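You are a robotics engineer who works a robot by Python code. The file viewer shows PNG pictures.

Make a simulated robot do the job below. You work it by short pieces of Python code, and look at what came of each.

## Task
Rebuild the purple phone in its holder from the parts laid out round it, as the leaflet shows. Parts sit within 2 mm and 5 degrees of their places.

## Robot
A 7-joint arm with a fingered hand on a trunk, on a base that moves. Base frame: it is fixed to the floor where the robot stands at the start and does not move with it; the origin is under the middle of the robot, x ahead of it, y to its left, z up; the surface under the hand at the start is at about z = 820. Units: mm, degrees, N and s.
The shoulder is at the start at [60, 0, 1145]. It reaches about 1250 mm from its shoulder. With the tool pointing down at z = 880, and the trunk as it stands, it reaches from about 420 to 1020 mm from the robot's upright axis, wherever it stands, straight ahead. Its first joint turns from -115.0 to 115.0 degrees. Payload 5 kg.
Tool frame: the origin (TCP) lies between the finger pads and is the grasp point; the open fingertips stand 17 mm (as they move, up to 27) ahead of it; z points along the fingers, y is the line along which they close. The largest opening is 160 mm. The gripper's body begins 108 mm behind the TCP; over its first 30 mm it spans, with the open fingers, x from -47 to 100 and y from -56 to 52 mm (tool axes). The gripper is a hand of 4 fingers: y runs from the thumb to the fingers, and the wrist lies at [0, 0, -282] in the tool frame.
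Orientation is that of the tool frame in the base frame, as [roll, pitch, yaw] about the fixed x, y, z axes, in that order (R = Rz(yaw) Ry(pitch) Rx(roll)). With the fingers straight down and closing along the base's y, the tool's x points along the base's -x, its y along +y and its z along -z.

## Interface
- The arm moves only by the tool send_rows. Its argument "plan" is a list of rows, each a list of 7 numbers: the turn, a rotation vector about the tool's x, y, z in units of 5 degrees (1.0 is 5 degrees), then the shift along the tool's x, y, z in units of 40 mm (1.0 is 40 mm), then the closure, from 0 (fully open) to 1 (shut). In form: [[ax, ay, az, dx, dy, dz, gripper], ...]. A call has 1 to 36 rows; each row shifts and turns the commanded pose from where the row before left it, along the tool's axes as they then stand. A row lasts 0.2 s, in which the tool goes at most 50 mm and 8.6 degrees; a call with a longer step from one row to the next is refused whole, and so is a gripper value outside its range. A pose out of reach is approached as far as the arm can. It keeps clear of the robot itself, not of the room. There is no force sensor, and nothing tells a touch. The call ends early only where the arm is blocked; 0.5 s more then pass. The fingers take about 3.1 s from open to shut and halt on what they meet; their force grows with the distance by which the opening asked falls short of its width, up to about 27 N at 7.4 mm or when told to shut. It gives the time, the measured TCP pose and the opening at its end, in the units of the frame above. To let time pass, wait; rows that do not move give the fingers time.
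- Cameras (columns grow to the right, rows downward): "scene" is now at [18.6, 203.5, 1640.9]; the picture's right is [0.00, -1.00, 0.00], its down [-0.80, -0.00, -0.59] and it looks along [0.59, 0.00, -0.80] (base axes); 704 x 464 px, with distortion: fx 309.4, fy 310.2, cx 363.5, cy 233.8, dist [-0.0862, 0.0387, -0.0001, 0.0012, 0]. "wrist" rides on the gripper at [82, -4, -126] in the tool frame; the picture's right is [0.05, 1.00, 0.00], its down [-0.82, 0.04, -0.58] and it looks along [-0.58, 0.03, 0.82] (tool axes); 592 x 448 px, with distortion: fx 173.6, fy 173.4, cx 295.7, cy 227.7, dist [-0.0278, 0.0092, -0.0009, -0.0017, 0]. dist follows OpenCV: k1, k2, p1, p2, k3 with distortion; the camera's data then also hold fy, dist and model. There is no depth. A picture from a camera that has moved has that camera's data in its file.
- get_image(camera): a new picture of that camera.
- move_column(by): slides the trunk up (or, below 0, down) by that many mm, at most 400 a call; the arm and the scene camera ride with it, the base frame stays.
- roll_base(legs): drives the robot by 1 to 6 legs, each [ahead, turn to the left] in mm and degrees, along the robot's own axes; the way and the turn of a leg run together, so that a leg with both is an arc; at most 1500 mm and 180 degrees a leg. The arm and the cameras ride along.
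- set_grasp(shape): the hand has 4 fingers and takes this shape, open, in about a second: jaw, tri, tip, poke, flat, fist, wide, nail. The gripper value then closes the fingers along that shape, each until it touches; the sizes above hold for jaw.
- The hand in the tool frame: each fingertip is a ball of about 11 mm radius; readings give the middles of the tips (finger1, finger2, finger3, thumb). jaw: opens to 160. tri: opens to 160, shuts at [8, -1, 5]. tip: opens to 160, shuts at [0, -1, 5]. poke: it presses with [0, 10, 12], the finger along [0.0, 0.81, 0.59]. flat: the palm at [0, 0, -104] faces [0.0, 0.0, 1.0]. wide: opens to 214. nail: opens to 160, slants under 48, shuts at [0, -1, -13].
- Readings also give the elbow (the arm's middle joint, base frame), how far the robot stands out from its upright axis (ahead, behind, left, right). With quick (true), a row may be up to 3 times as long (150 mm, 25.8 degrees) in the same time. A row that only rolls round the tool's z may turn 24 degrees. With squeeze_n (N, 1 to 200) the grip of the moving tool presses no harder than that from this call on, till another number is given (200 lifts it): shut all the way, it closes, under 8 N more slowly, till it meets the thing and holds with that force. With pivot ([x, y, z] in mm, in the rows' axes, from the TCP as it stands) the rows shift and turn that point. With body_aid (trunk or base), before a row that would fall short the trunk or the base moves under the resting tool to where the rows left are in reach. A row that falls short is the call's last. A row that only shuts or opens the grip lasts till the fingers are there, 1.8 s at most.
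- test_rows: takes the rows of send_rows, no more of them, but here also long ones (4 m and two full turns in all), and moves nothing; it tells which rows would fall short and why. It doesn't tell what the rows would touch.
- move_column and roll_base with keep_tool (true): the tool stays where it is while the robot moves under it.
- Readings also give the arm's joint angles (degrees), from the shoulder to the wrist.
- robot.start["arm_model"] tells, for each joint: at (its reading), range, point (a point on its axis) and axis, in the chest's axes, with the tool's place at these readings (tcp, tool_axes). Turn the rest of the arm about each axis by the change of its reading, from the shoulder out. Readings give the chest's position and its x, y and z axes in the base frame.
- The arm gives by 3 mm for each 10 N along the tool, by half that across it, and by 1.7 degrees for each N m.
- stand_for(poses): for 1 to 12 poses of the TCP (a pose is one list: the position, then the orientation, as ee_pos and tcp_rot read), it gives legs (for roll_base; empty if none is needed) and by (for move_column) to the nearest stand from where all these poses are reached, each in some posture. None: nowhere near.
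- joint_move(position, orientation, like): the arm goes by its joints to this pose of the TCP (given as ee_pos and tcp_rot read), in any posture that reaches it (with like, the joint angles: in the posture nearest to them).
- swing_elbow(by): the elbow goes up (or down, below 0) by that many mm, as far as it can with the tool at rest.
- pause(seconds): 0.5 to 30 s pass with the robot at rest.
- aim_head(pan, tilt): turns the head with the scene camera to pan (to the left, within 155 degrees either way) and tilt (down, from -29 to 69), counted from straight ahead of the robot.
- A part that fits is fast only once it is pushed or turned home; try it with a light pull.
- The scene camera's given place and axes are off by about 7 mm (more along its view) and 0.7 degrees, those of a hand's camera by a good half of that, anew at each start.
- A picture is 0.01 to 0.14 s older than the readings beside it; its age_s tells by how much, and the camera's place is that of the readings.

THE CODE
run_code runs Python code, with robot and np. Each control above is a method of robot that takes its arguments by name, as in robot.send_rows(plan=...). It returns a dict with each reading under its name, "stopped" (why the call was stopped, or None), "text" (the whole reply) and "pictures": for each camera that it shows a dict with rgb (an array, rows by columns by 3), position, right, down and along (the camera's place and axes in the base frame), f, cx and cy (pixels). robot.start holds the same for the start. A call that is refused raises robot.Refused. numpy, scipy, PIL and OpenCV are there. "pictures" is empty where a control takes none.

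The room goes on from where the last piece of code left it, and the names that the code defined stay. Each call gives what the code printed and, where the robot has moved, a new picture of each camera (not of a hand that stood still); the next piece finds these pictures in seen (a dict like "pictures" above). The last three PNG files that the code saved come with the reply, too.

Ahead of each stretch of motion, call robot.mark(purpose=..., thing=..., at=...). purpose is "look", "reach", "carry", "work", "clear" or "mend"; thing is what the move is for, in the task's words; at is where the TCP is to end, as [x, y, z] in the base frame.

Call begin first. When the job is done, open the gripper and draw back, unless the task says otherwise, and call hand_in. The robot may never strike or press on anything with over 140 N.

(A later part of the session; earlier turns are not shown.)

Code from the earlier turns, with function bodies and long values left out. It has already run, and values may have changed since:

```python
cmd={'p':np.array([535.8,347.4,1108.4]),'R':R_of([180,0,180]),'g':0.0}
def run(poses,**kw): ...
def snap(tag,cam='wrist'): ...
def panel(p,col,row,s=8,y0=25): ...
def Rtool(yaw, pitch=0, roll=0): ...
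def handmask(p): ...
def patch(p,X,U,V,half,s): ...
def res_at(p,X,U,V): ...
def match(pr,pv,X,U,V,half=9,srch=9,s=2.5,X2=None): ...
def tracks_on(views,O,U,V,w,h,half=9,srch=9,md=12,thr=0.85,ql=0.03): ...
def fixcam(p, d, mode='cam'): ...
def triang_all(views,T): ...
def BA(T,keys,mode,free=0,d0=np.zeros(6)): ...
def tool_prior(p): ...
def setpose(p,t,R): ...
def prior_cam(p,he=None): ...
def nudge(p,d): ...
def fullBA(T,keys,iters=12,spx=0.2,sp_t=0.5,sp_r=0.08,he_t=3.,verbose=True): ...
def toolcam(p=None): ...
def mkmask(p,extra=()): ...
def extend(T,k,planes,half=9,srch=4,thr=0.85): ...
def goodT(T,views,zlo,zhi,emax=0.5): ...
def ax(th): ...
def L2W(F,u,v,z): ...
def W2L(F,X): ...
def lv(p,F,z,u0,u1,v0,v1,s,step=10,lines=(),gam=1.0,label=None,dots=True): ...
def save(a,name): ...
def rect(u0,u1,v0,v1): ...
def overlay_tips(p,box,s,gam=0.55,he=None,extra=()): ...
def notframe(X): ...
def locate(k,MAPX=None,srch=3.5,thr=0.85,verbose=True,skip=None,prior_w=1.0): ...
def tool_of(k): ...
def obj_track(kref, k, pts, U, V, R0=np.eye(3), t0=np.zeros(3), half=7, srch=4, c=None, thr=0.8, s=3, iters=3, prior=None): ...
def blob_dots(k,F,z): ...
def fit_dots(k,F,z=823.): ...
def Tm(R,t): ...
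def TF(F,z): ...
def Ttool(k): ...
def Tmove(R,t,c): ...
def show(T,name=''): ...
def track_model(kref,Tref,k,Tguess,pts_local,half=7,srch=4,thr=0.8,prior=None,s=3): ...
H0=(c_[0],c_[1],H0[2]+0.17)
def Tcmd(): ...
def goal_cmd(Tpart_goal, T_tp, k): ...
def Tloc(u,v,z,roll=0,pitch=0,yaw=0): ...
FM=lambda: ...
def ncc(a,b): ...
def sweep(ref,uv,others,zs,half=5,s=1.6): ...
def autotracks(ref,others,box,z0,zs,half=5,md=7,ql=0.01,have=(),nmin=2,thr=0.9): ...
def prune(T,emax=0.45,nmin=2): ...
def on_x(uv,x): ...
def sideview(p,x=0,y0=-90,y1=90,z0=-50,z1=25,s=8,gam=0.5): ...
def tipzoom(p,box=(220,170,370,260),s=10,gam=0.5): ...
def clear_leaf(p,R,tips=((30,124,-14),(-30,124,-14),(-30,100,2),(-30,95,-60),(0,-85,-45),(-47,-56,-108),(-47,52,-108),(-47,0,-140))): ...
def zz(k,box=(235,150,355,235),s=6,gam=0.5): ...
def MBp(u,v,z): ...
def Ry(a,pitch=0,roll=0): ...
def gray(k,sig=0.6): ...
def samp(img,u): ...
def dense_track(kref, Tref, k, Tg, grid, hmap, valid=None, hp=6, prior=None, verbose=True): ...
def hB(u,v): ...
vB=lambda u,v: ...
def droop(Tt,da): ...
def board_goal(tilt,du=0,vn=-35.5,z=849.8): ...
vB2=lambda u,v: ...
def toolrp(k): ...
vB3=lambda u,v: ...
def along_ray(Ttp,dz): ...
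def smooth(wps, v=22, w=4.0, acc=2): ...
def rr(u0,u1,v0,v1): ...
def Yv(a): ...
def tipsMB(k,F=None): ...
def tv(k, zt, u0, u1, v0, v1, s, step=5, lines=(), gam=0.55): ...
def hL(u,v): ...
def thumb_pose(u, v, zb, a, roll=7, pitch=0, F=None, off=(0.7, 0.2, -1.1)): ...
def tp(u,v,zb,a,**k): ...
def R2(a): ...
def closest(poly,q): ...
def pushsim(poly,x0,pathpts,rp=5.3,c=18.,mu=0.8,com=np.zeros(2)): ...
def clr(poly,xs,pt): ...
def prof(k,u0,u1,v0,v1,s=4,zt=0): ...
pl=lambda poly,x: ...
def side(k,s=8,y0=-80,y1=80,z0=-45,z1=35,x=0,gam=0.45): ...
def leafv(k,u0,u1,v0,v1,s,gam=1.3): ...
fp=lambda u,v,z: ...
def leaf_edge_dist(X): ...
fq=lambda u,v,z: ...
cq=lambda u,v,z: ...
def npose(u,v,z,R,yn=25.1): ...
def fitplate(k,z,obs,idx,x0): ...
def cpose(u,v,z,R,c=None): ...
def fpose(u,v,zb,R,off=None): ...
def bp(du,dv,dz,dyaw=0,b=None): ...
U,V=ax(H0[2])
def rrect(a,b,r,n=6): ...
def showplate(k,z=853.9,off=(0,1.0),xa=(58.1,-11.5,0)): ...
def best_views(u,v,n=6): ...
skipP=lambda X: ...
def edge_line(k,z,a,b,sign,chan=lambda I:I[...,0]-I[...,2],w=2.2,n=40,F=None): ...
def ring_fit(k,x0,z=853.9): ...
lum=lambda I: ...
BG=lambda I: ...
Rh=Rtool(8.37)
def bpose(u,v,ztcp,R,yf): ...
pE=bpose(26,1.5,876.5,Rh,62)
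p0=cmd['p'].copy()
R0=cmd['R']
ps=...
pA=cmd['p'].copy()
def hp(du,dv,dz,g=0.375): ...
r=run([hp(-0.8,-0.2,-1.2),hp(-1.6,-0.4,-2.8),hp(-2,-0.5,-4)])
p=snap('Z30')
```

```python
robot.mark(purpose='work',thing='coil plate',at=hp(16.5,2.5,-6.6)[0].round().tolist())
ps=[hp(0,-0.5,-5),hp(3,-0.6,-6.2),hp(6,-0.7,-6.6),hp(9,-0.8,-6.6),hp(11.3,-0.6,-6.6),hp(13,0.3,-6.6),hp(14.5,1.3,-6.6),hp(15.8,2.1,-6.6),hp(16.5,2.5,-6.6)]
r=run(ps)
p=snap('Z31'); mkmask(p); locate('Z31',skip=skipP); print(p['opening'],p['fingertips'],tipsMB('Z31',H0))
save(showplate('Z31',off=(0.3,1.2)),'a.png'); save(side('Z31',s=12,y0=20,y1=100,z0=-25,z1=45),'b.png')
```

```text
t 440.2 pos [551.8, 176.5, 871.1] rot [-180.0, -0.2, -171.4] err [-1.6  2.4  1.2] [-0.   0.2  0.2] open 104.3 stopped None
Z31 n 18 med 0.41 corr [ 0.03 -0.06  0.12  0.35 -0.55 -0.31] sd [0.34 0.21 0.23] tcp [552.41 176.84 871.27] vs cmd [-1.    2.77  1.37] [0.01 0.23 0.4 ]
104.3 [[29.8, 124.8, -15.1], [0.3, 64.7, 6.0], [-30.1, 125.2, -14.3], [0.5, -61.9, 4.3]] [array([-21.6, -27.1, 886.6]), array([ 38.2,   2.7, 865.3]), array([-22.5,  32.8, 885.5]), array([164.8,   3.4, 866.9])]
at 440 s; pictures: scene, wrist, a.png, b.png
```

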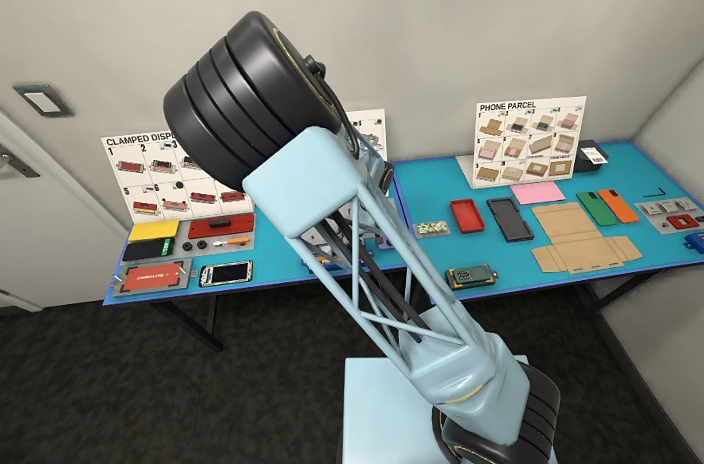

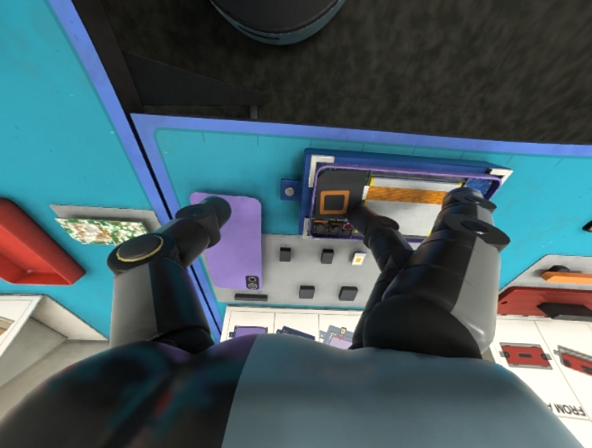

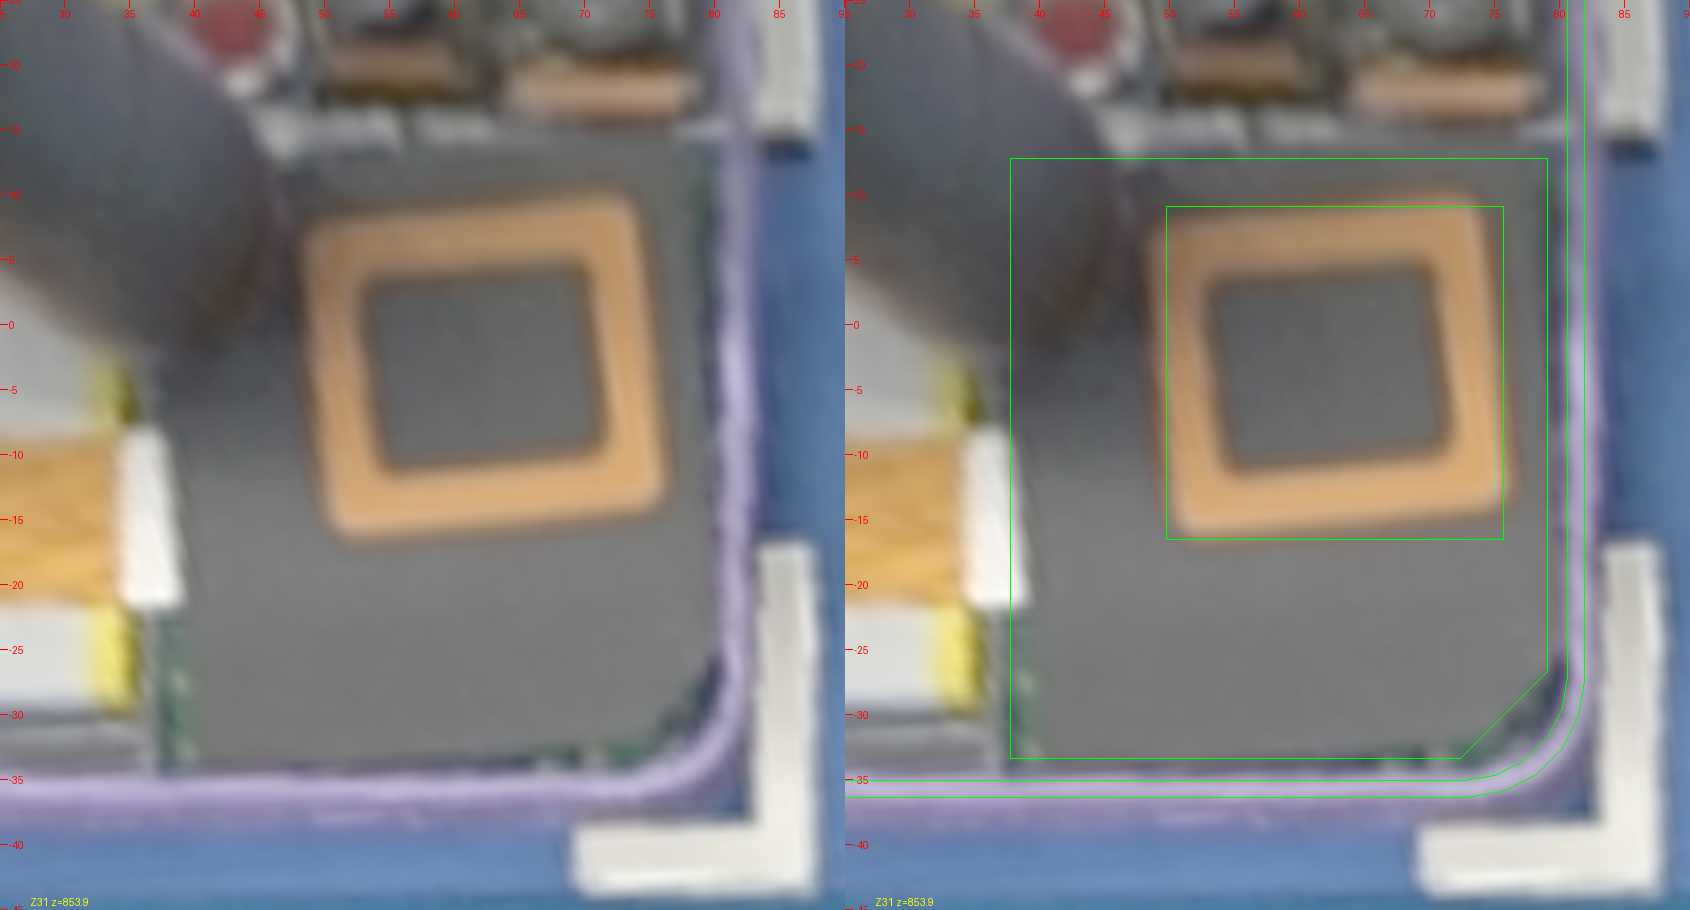

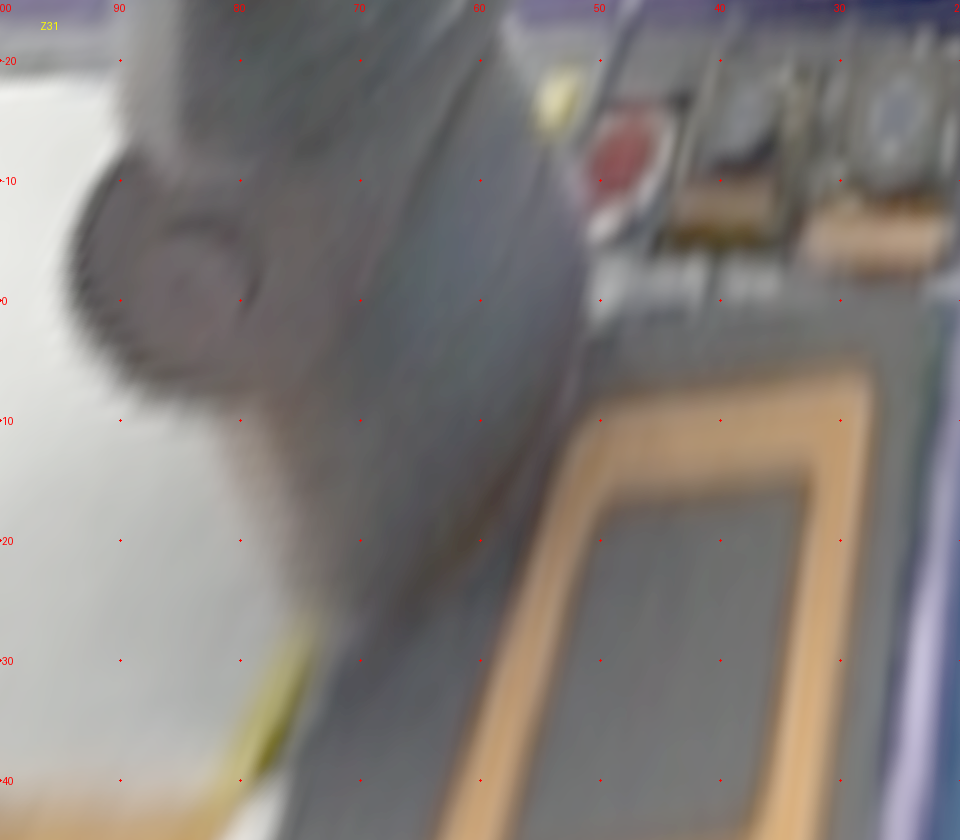

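```python
save(np.vstack([lv(k,H0,852.6,-90,90,-45,45,8,gam=0.6,dots=False) for k in ('Z25','Y17')]),'a.png')
save(np.vstack([lv(k,H0,853,-90,90,-35,0,9,gam=0.6,dots=True,step=5) for k in ('Y15','Y16','Y17','Z25')]),'b.png')
```

```text
at 440 s; pictures: a.png, b.png
```

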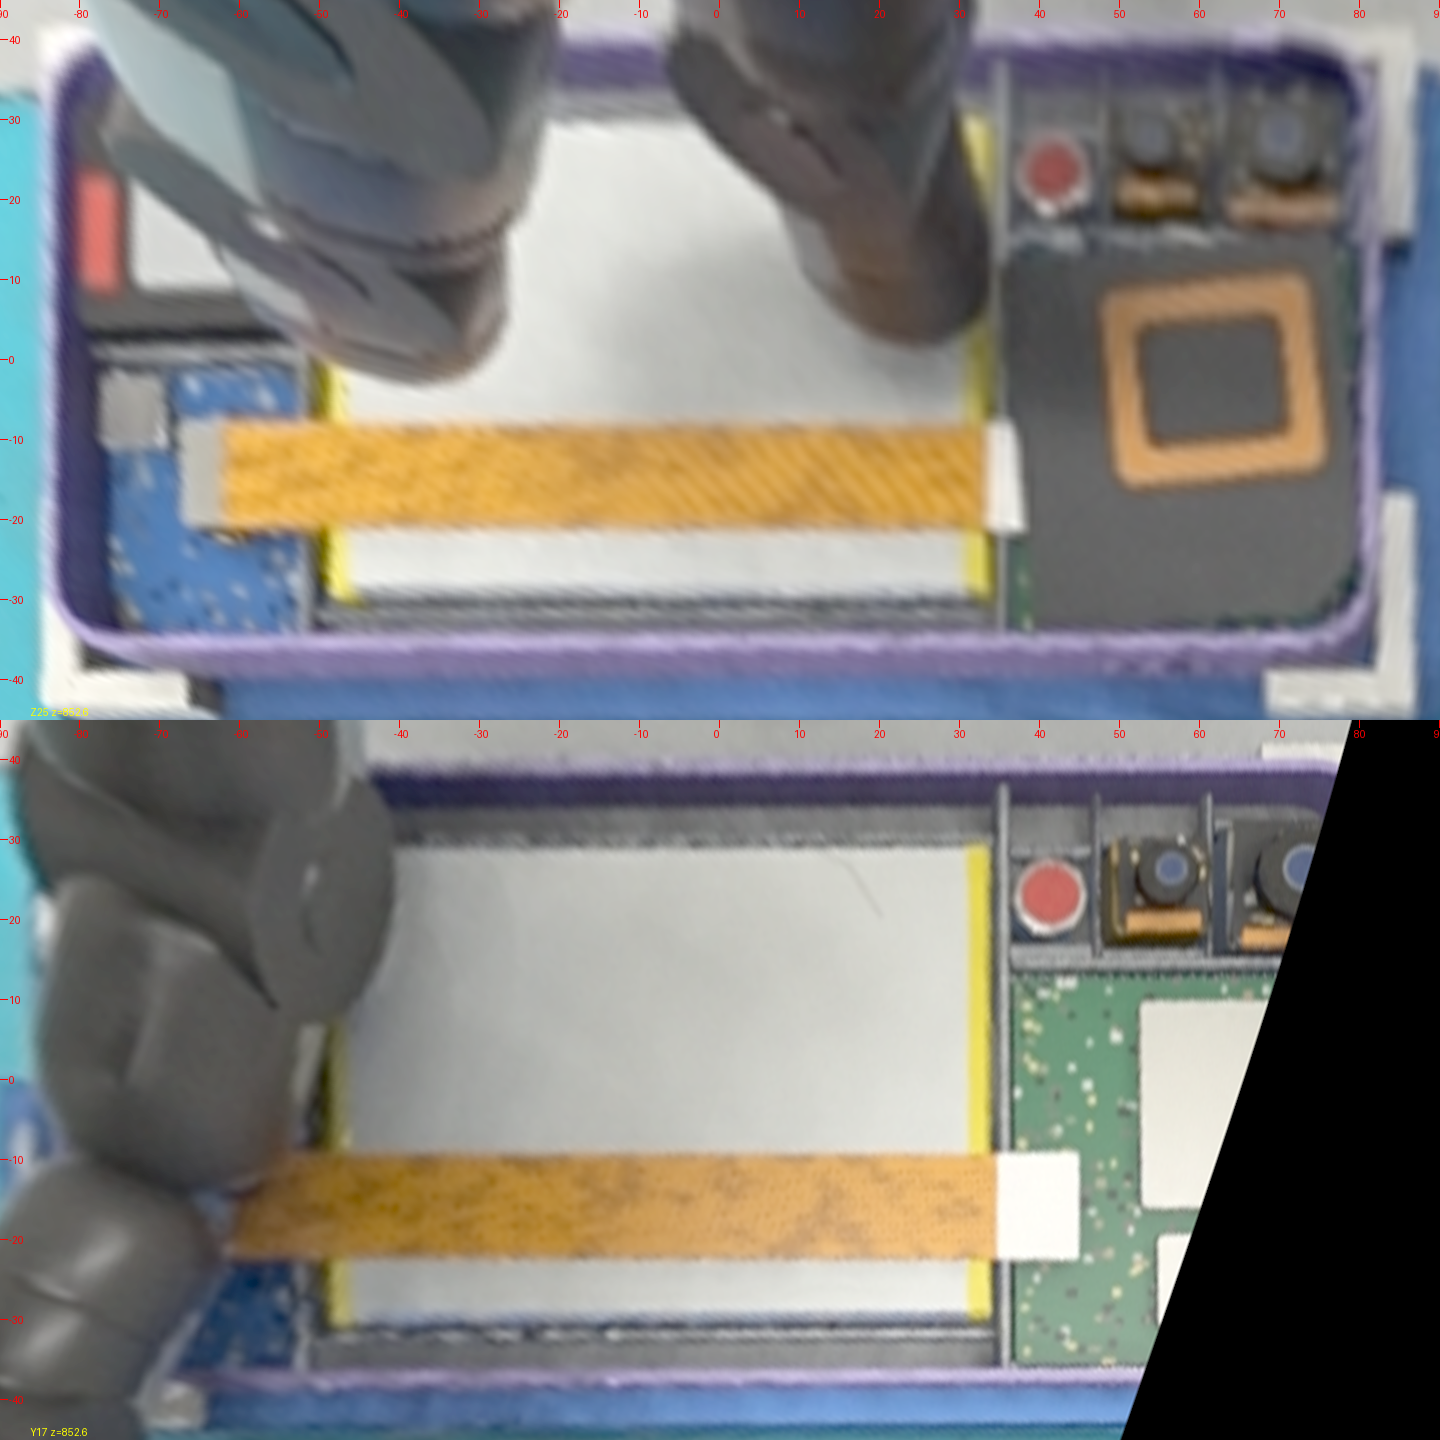

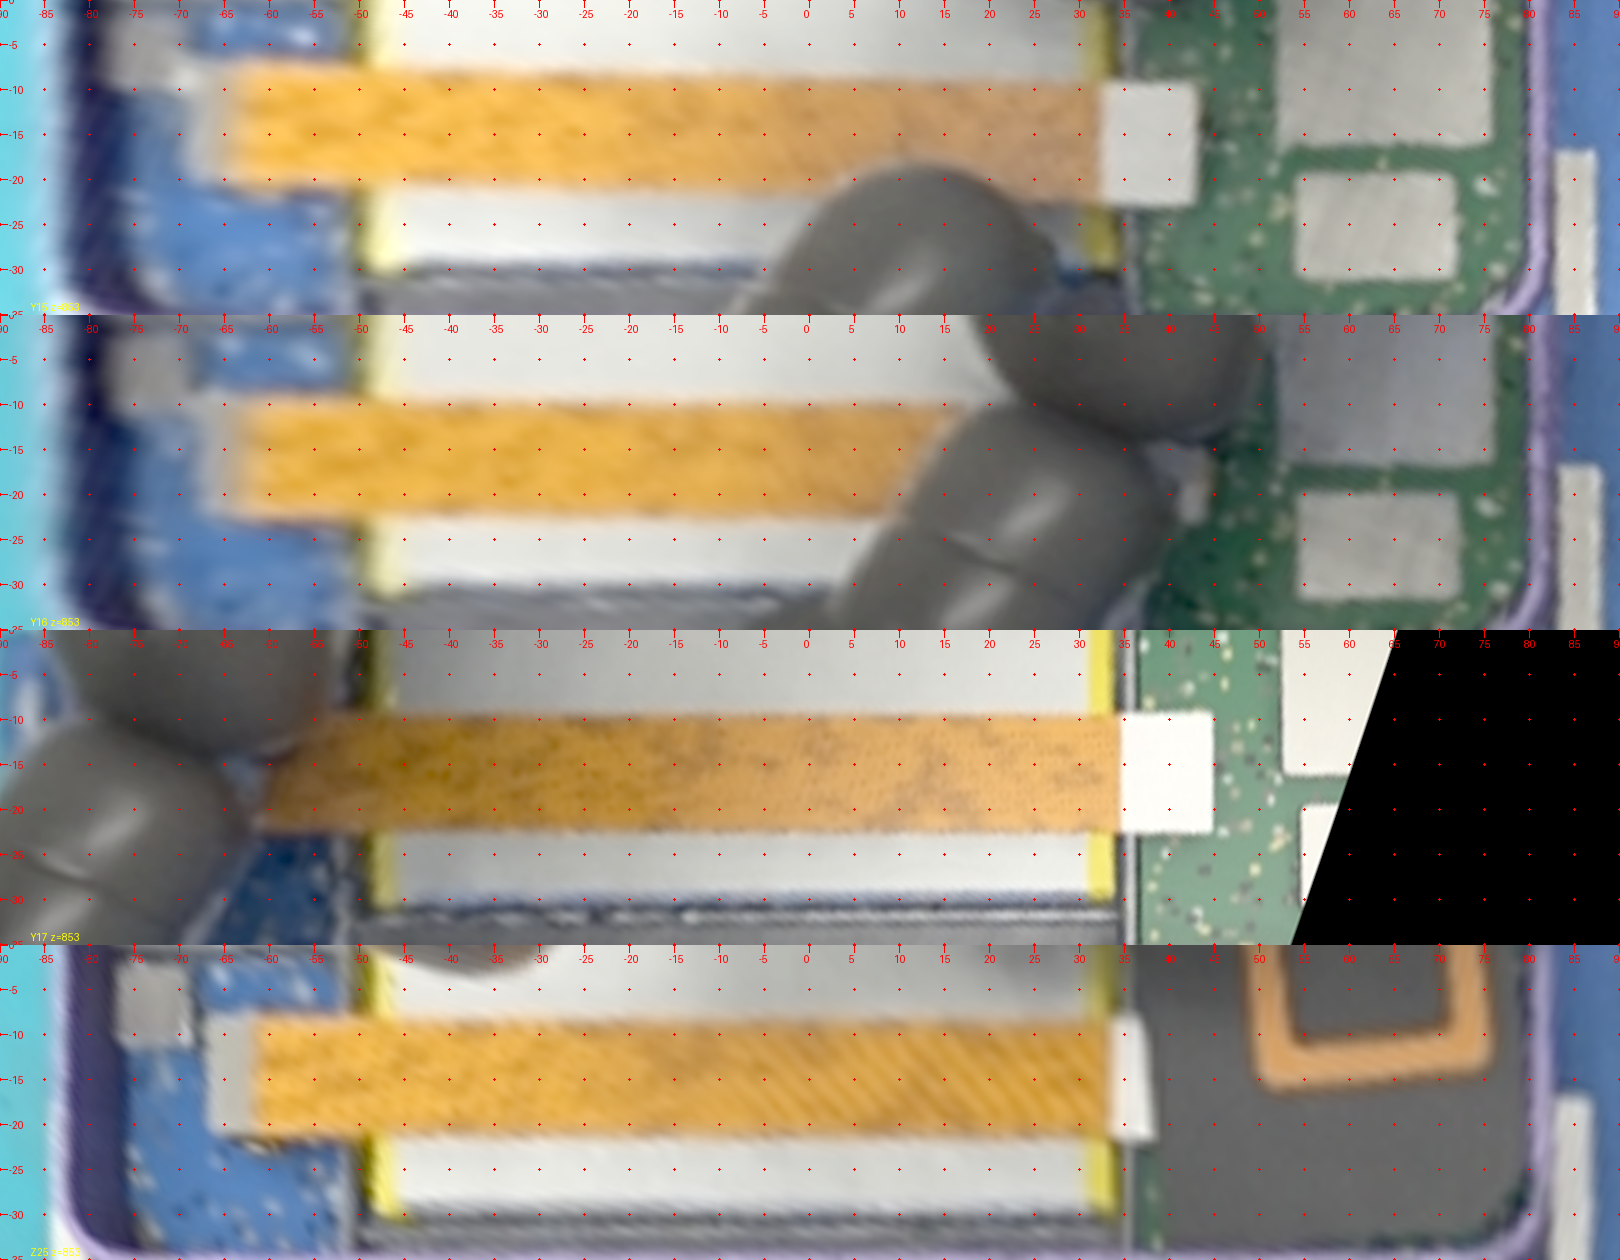

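```python
robot.mark(purpose='work',thing='coil plate',at=hp(18.8,5.6,-5.5)[0].round().tolist())
ps=[hp(13.5,1.8,-6.4),hp(10.5,1.2,-5.8),hp(10.5,1.0,-5.5),hp(12.8,1.0,-5.5),hp(14.8,1.5,-5.5),hp(16,2.7,-5.5),hp(17.1,3.9,-5.5),hp(18.1,5.0,-5.5),hp(18.8,5.6,-5.5)]
r=run(ps)
p=snap('Z32'); mkmask(p); locate('Z32',skip=skipP); print(p['opening'],p['fingertips'],tipsMB('Z32',H0))
save(showplate('Z32',off=(0.3,1.2)),'a.png'); save(side('Z32',s=12,y0=20,y1=100,z0=-25,z1=45),'b.png')
```

```text
t 442.5 pos [552.8, 177.0, 870.8] rot [-179.9, -0.1, -170.8] err [-4.   4.8 -0.2] [-0.1  0.1  0.8] open 104.0 stopped None
Z32 n 17 med 0.58 corr [ 0.06 -0.01 -0.02  0.57 -0.19 -0.37] sd [0.28 0.27 0.24] tcp [553.73 176.51 871.13] vs cmd [-3.08  4.26  0.13] [-0.04  0.11  0.86]
104.0 [[29.8, 124.8, -15.1], [0.3, 64.7, 6.0], [-30.1, 125.2, -14.3], [0.5, -61.9, 4.3]] [array([-20.9, -26.9, 886.2]), array([ 38.8,   3.5, 865.1]), array([-22.2,  33. , 885.3]), array([165.4,   5.2, 866.9])]
at 442 s; pictures: scene, wrist, a.png, b.png
```

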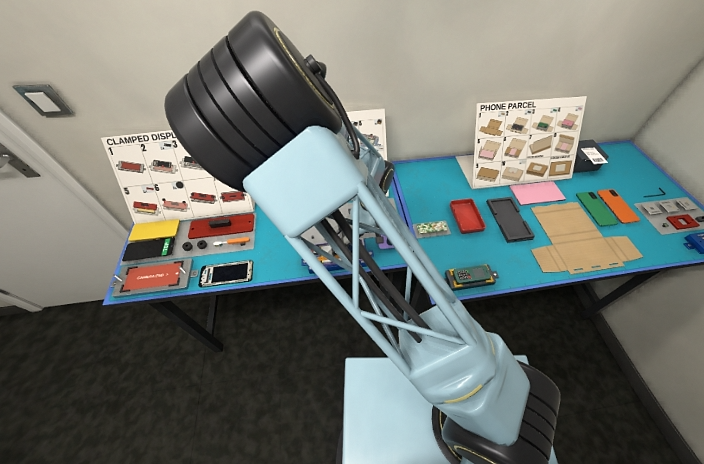

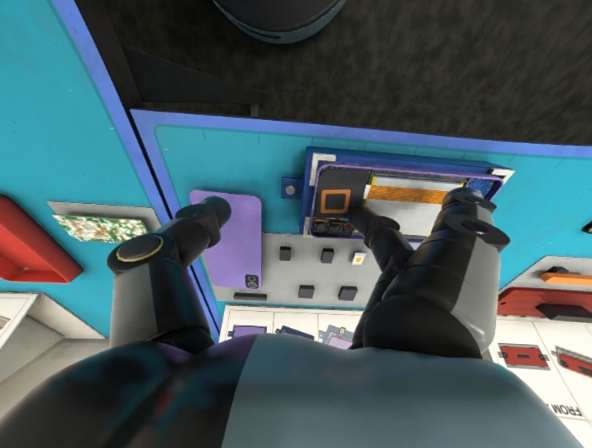

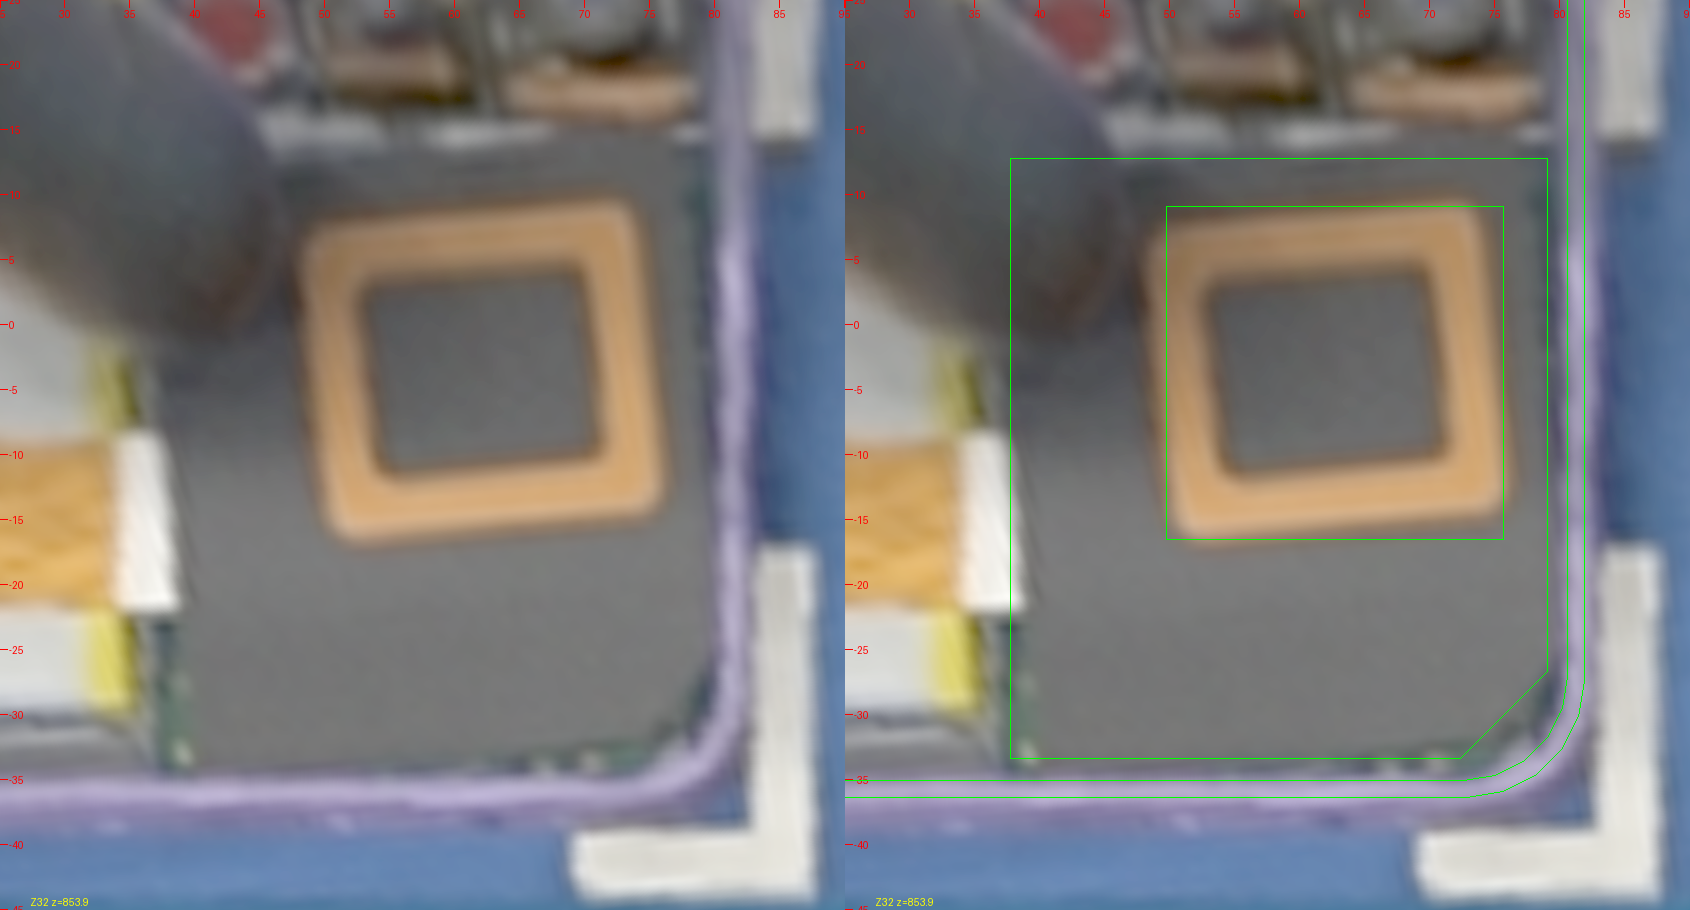

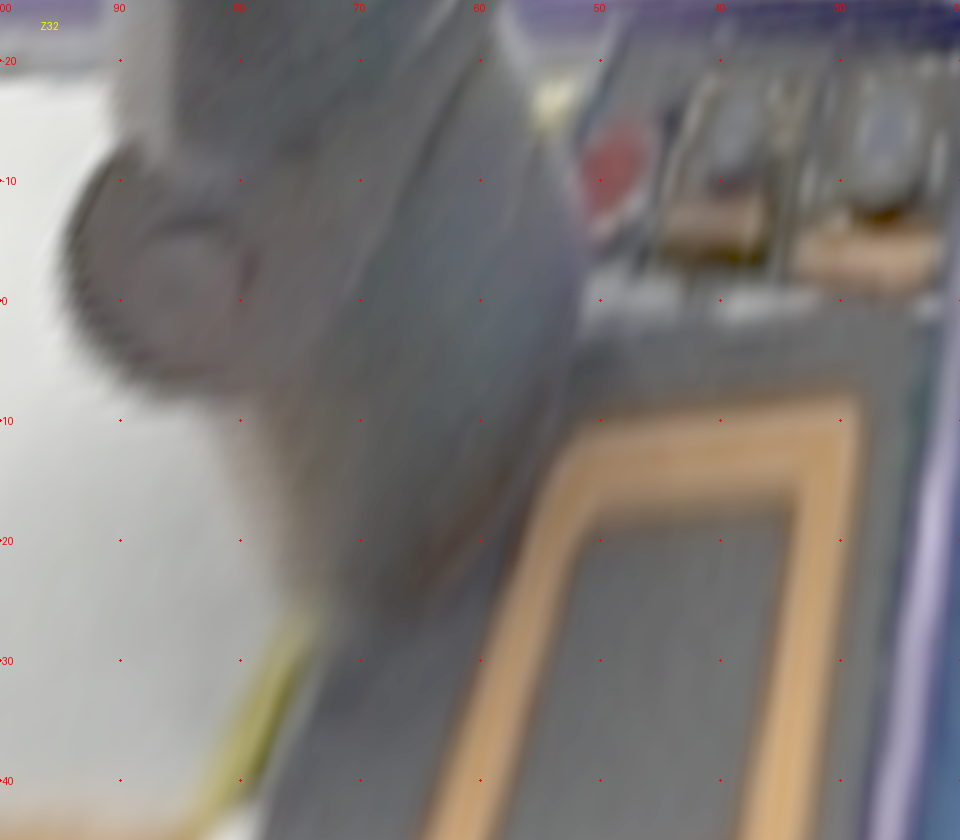

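```python
robot.mark(purpose='mend',thing='coil plate',at=hp(5,1,-5.0)[0].round().tolist())
ps=[hp(16.5,3.2,-5.8),hp(13,1.5,-5.8),hp(9,1.0,-5.5),hp(6,1.0,-5.2),hp(5,1,-5.0)]
r=run(ps)
p=snap('Z33'); mkmask(p); locate('Z33',skip=skipP); print(p['opening'],p['fingertips'],tipsMB('Z33',H0))
save(showplate('Z33',off=(0.3,1.2)),'a.png'); save(side('Z33',s=12,y0=20,y1=100,z0=-25,z1=45),'b.png')
```

```text
t 444.0 pos [549.8, 187.2, 872.8] rot [-180.0, 0.2, -171.5] err [-0.5  2.   1.3] [ 0.  -0.2  0.1] open 92.7 stopped None
Z33 n 22 med 0.41 corr [-0.04  0.06 -0.07  0.63  0.73 -0.21] sd [0.33 0.19 0.22] tcp [550.45 187.78 872.58] vs cmd [0.19 2.55 1.08] [-0.05 -0.14 -0.06]
92.7 [[29.8, 124.8, -15.1], [0.3, 53.7, 7.3], [-30.1, 125.2, -14.3], [0.2, -63.4, 3.6]] [array([-33. , -26.5, 887.5]), array([ 38.1,   2.9, 865.2]), array([-33.3,  33.4, 886.8]), array([155.2,   2.9, 869.1])]
at 444 s; pictures: scene, wrist, a.png, b.png
```

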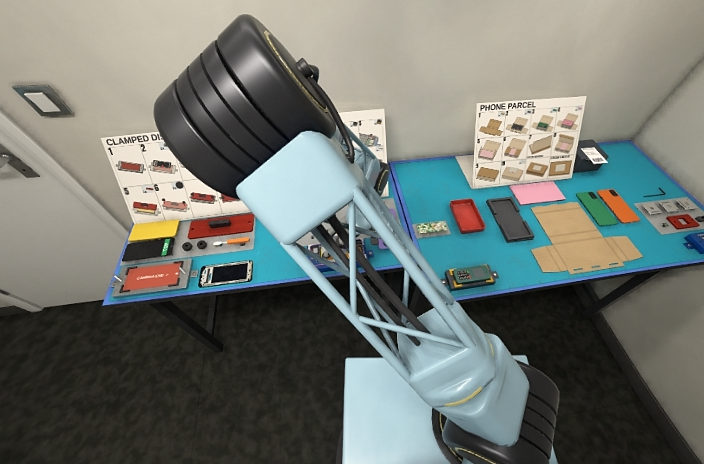

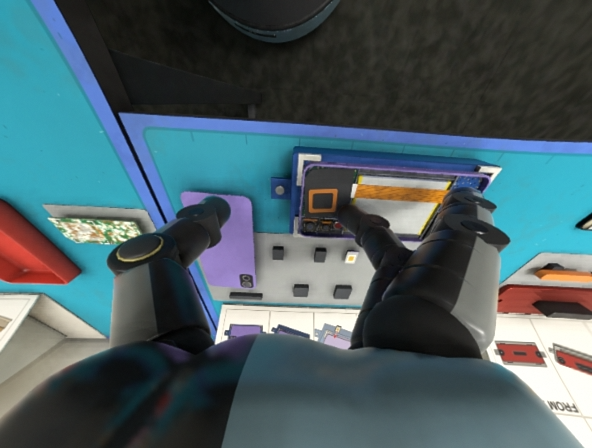

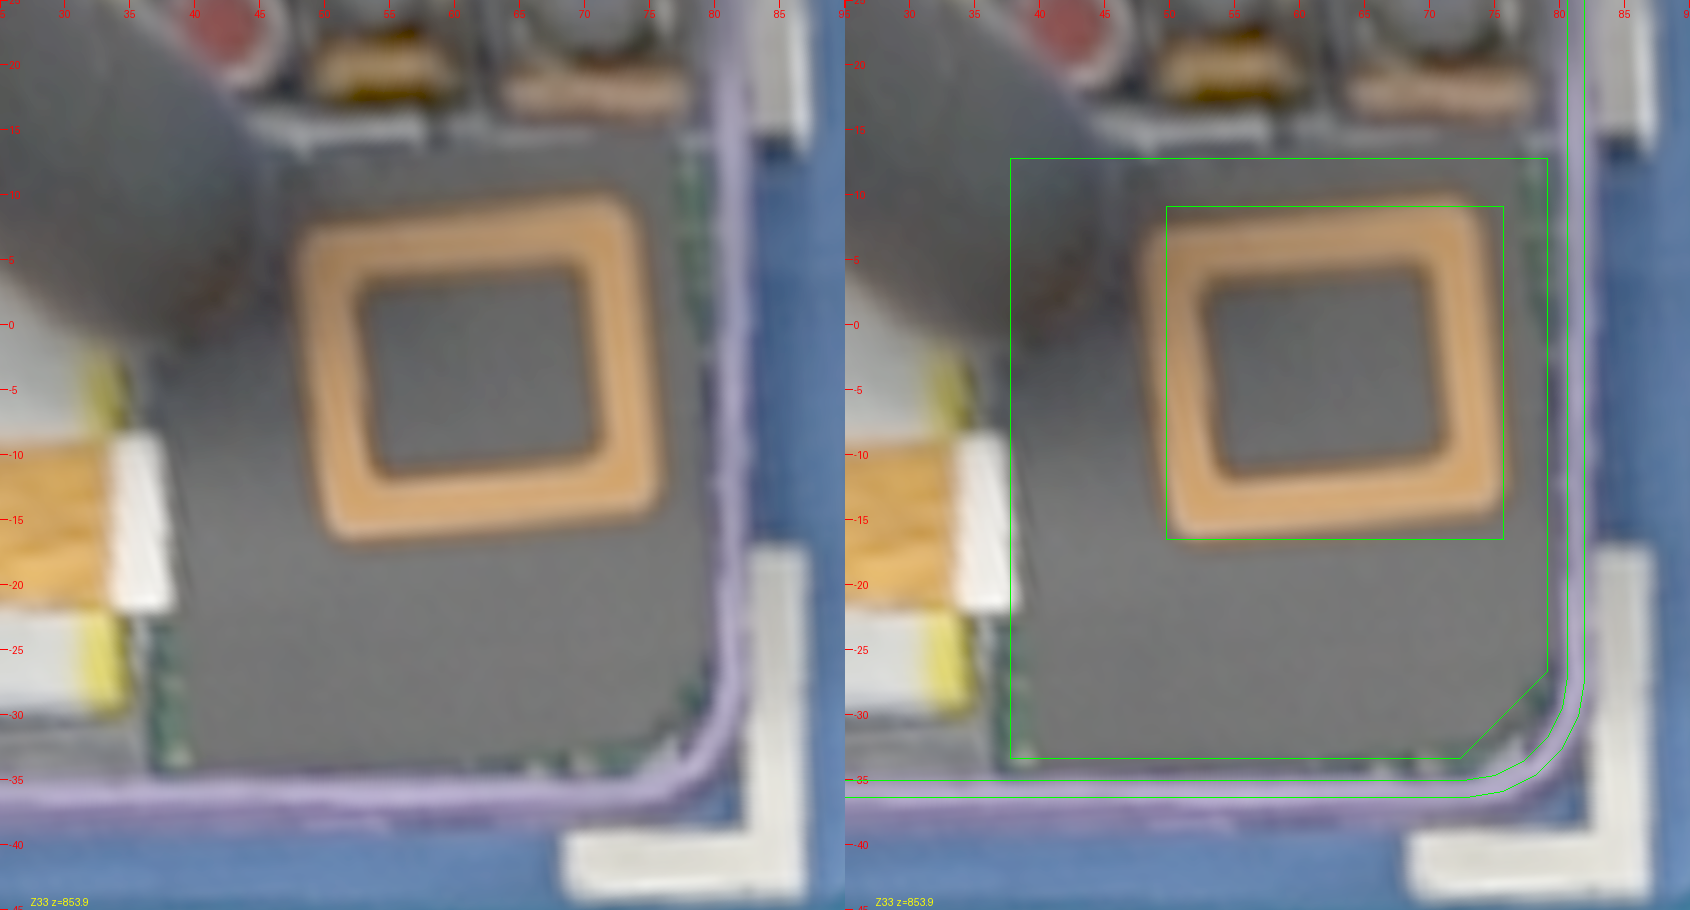

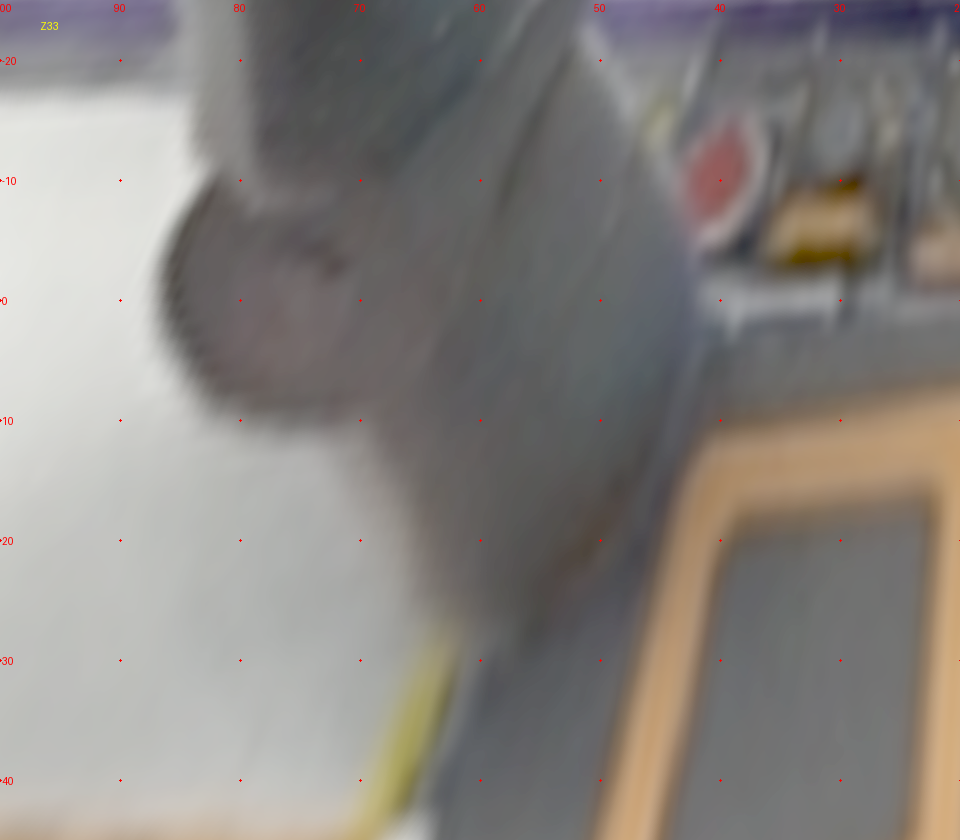

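```python
p=snap('Z34'); mkmask(p); locate('Z34',skip=skipP)
save(np.hstack([side(k,s=5,y0=-90,y1=90,z0=-40,z1=45) for k in ('Z33','Z34')]),'a.png'); save(side('Z34',s=12,y0=20,y1=100,z0=-25,z1=45),'b.png')
```

```text
Z34 n 18 med 0.46 corr [-0.02  0.03 -0.1   0.27 -0.75 -0.44] sd [0.31 0.3  0.24] tcp [550.58 186.41 872.76] vs cmd [0.33 1.18 1.26] [-0.05 -0.18 -0.05]
at 445 s; pictures: a.png, b.png
```

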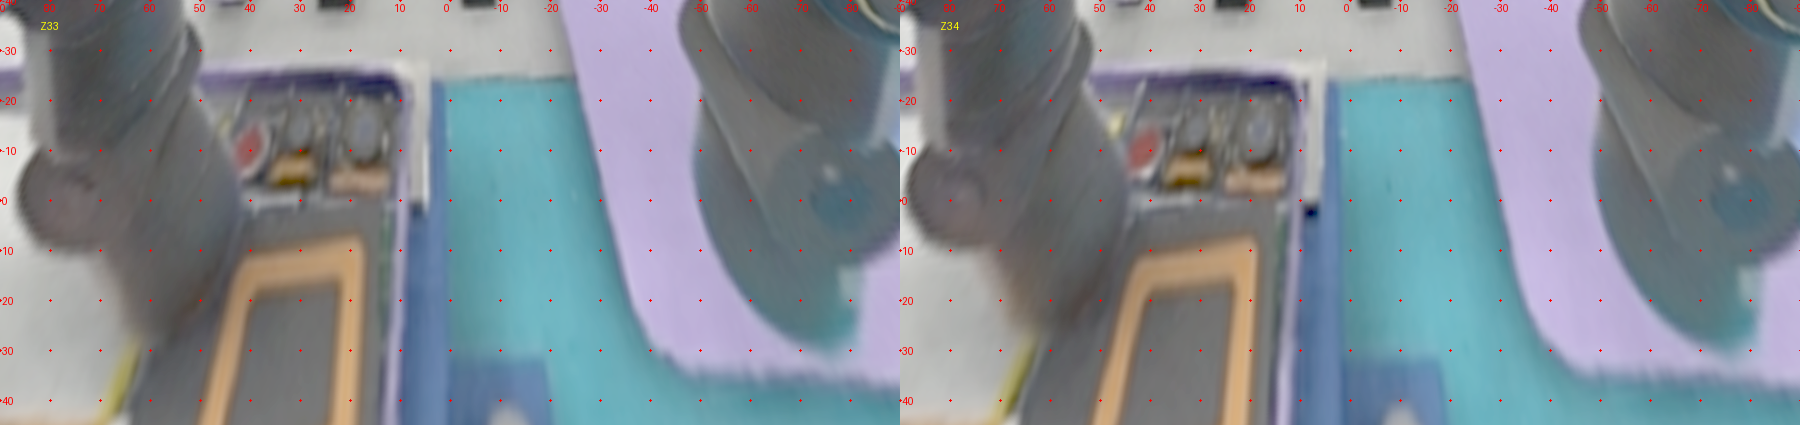

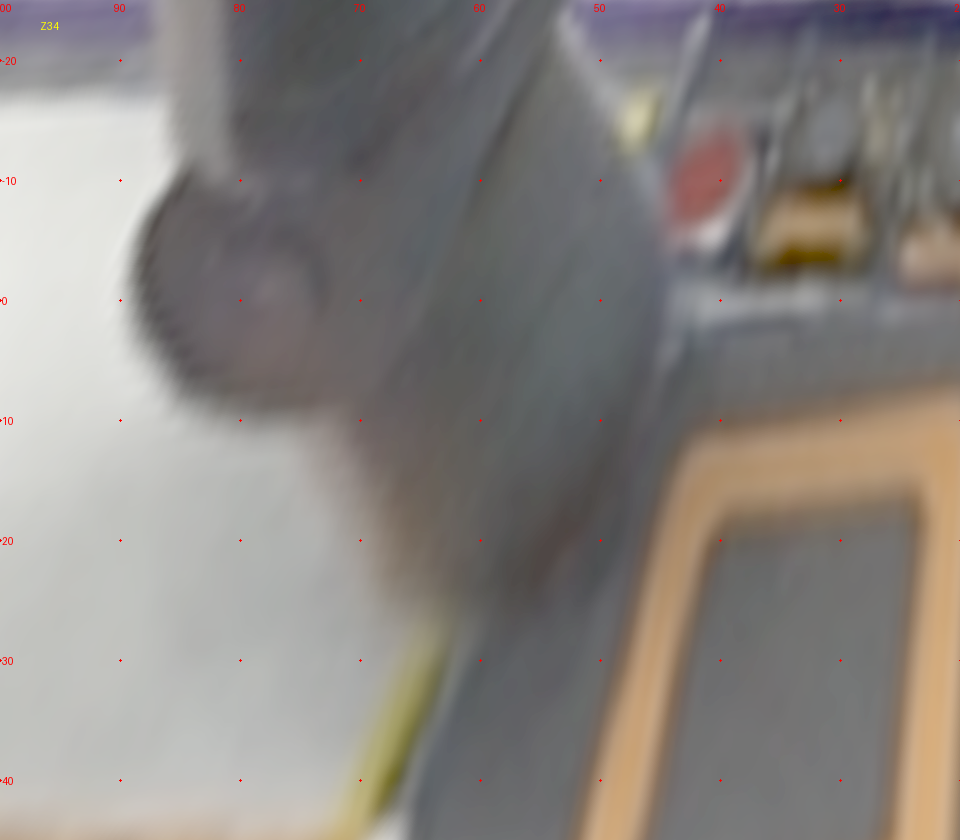

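```python
robot.mark(purpose='work',thing='coil plate',at=hp(16,5.0,-5.0)[0].round().tolist())
ps=[hp(6,0.8,-5),hp(8,0.6,-5),hp(10.3,0.7,-5),hp(12,1.3,-5),hp(13.2,2.4,-5),hp(14.3,3.5,-5),hp(15.3,4.5,-5),hp(16,5.0,-5)]
r=run(ps)
p=snap('Z35'); mkmask(p); locate('Z35',skip=skipP); print(p['opening'],p['fingertips'],tipsMB('Z35',H0))
save(showplate('Z35',off=(0.3,1.2)),'a.png'); save(side('Z35',s=12,y0=20,y1=100,z0=-25,z1=45),'b.png')
```

```text
t 446.9 pos [554.8, 177.0, 872.1] rot [-179.8, 0.1, -171.4] err [-1.   2.1  0.6] [-0.2 -0.1  0.2] open 104.5 stopped None
Z35 n 19 med 0.67 corr [ 0.07 -0.    0.04  0.59  0.11 -0.43] sd [0.31 0.22 0.23] tcp [555.03 177.4  872.09] vs cmd [-0.78  2.47  0.59] [-0.11 -0.06  0.32]
104.5 [[29.8, 124.8, -15.1], [0.5, 64.1, 5.8], [-30.1, 125.2, -14.3], [-0.1, -62.0, 3.7]] [array([-21.9, -24.3, 886.9]), array([ 38.7,   5.3, 866.2]), array([-22.6,  35.6, 886.1]), array([164.8,   6.6, 868.5])]
at 447 s; pictures: scene, wrist, a.png, b.png
```

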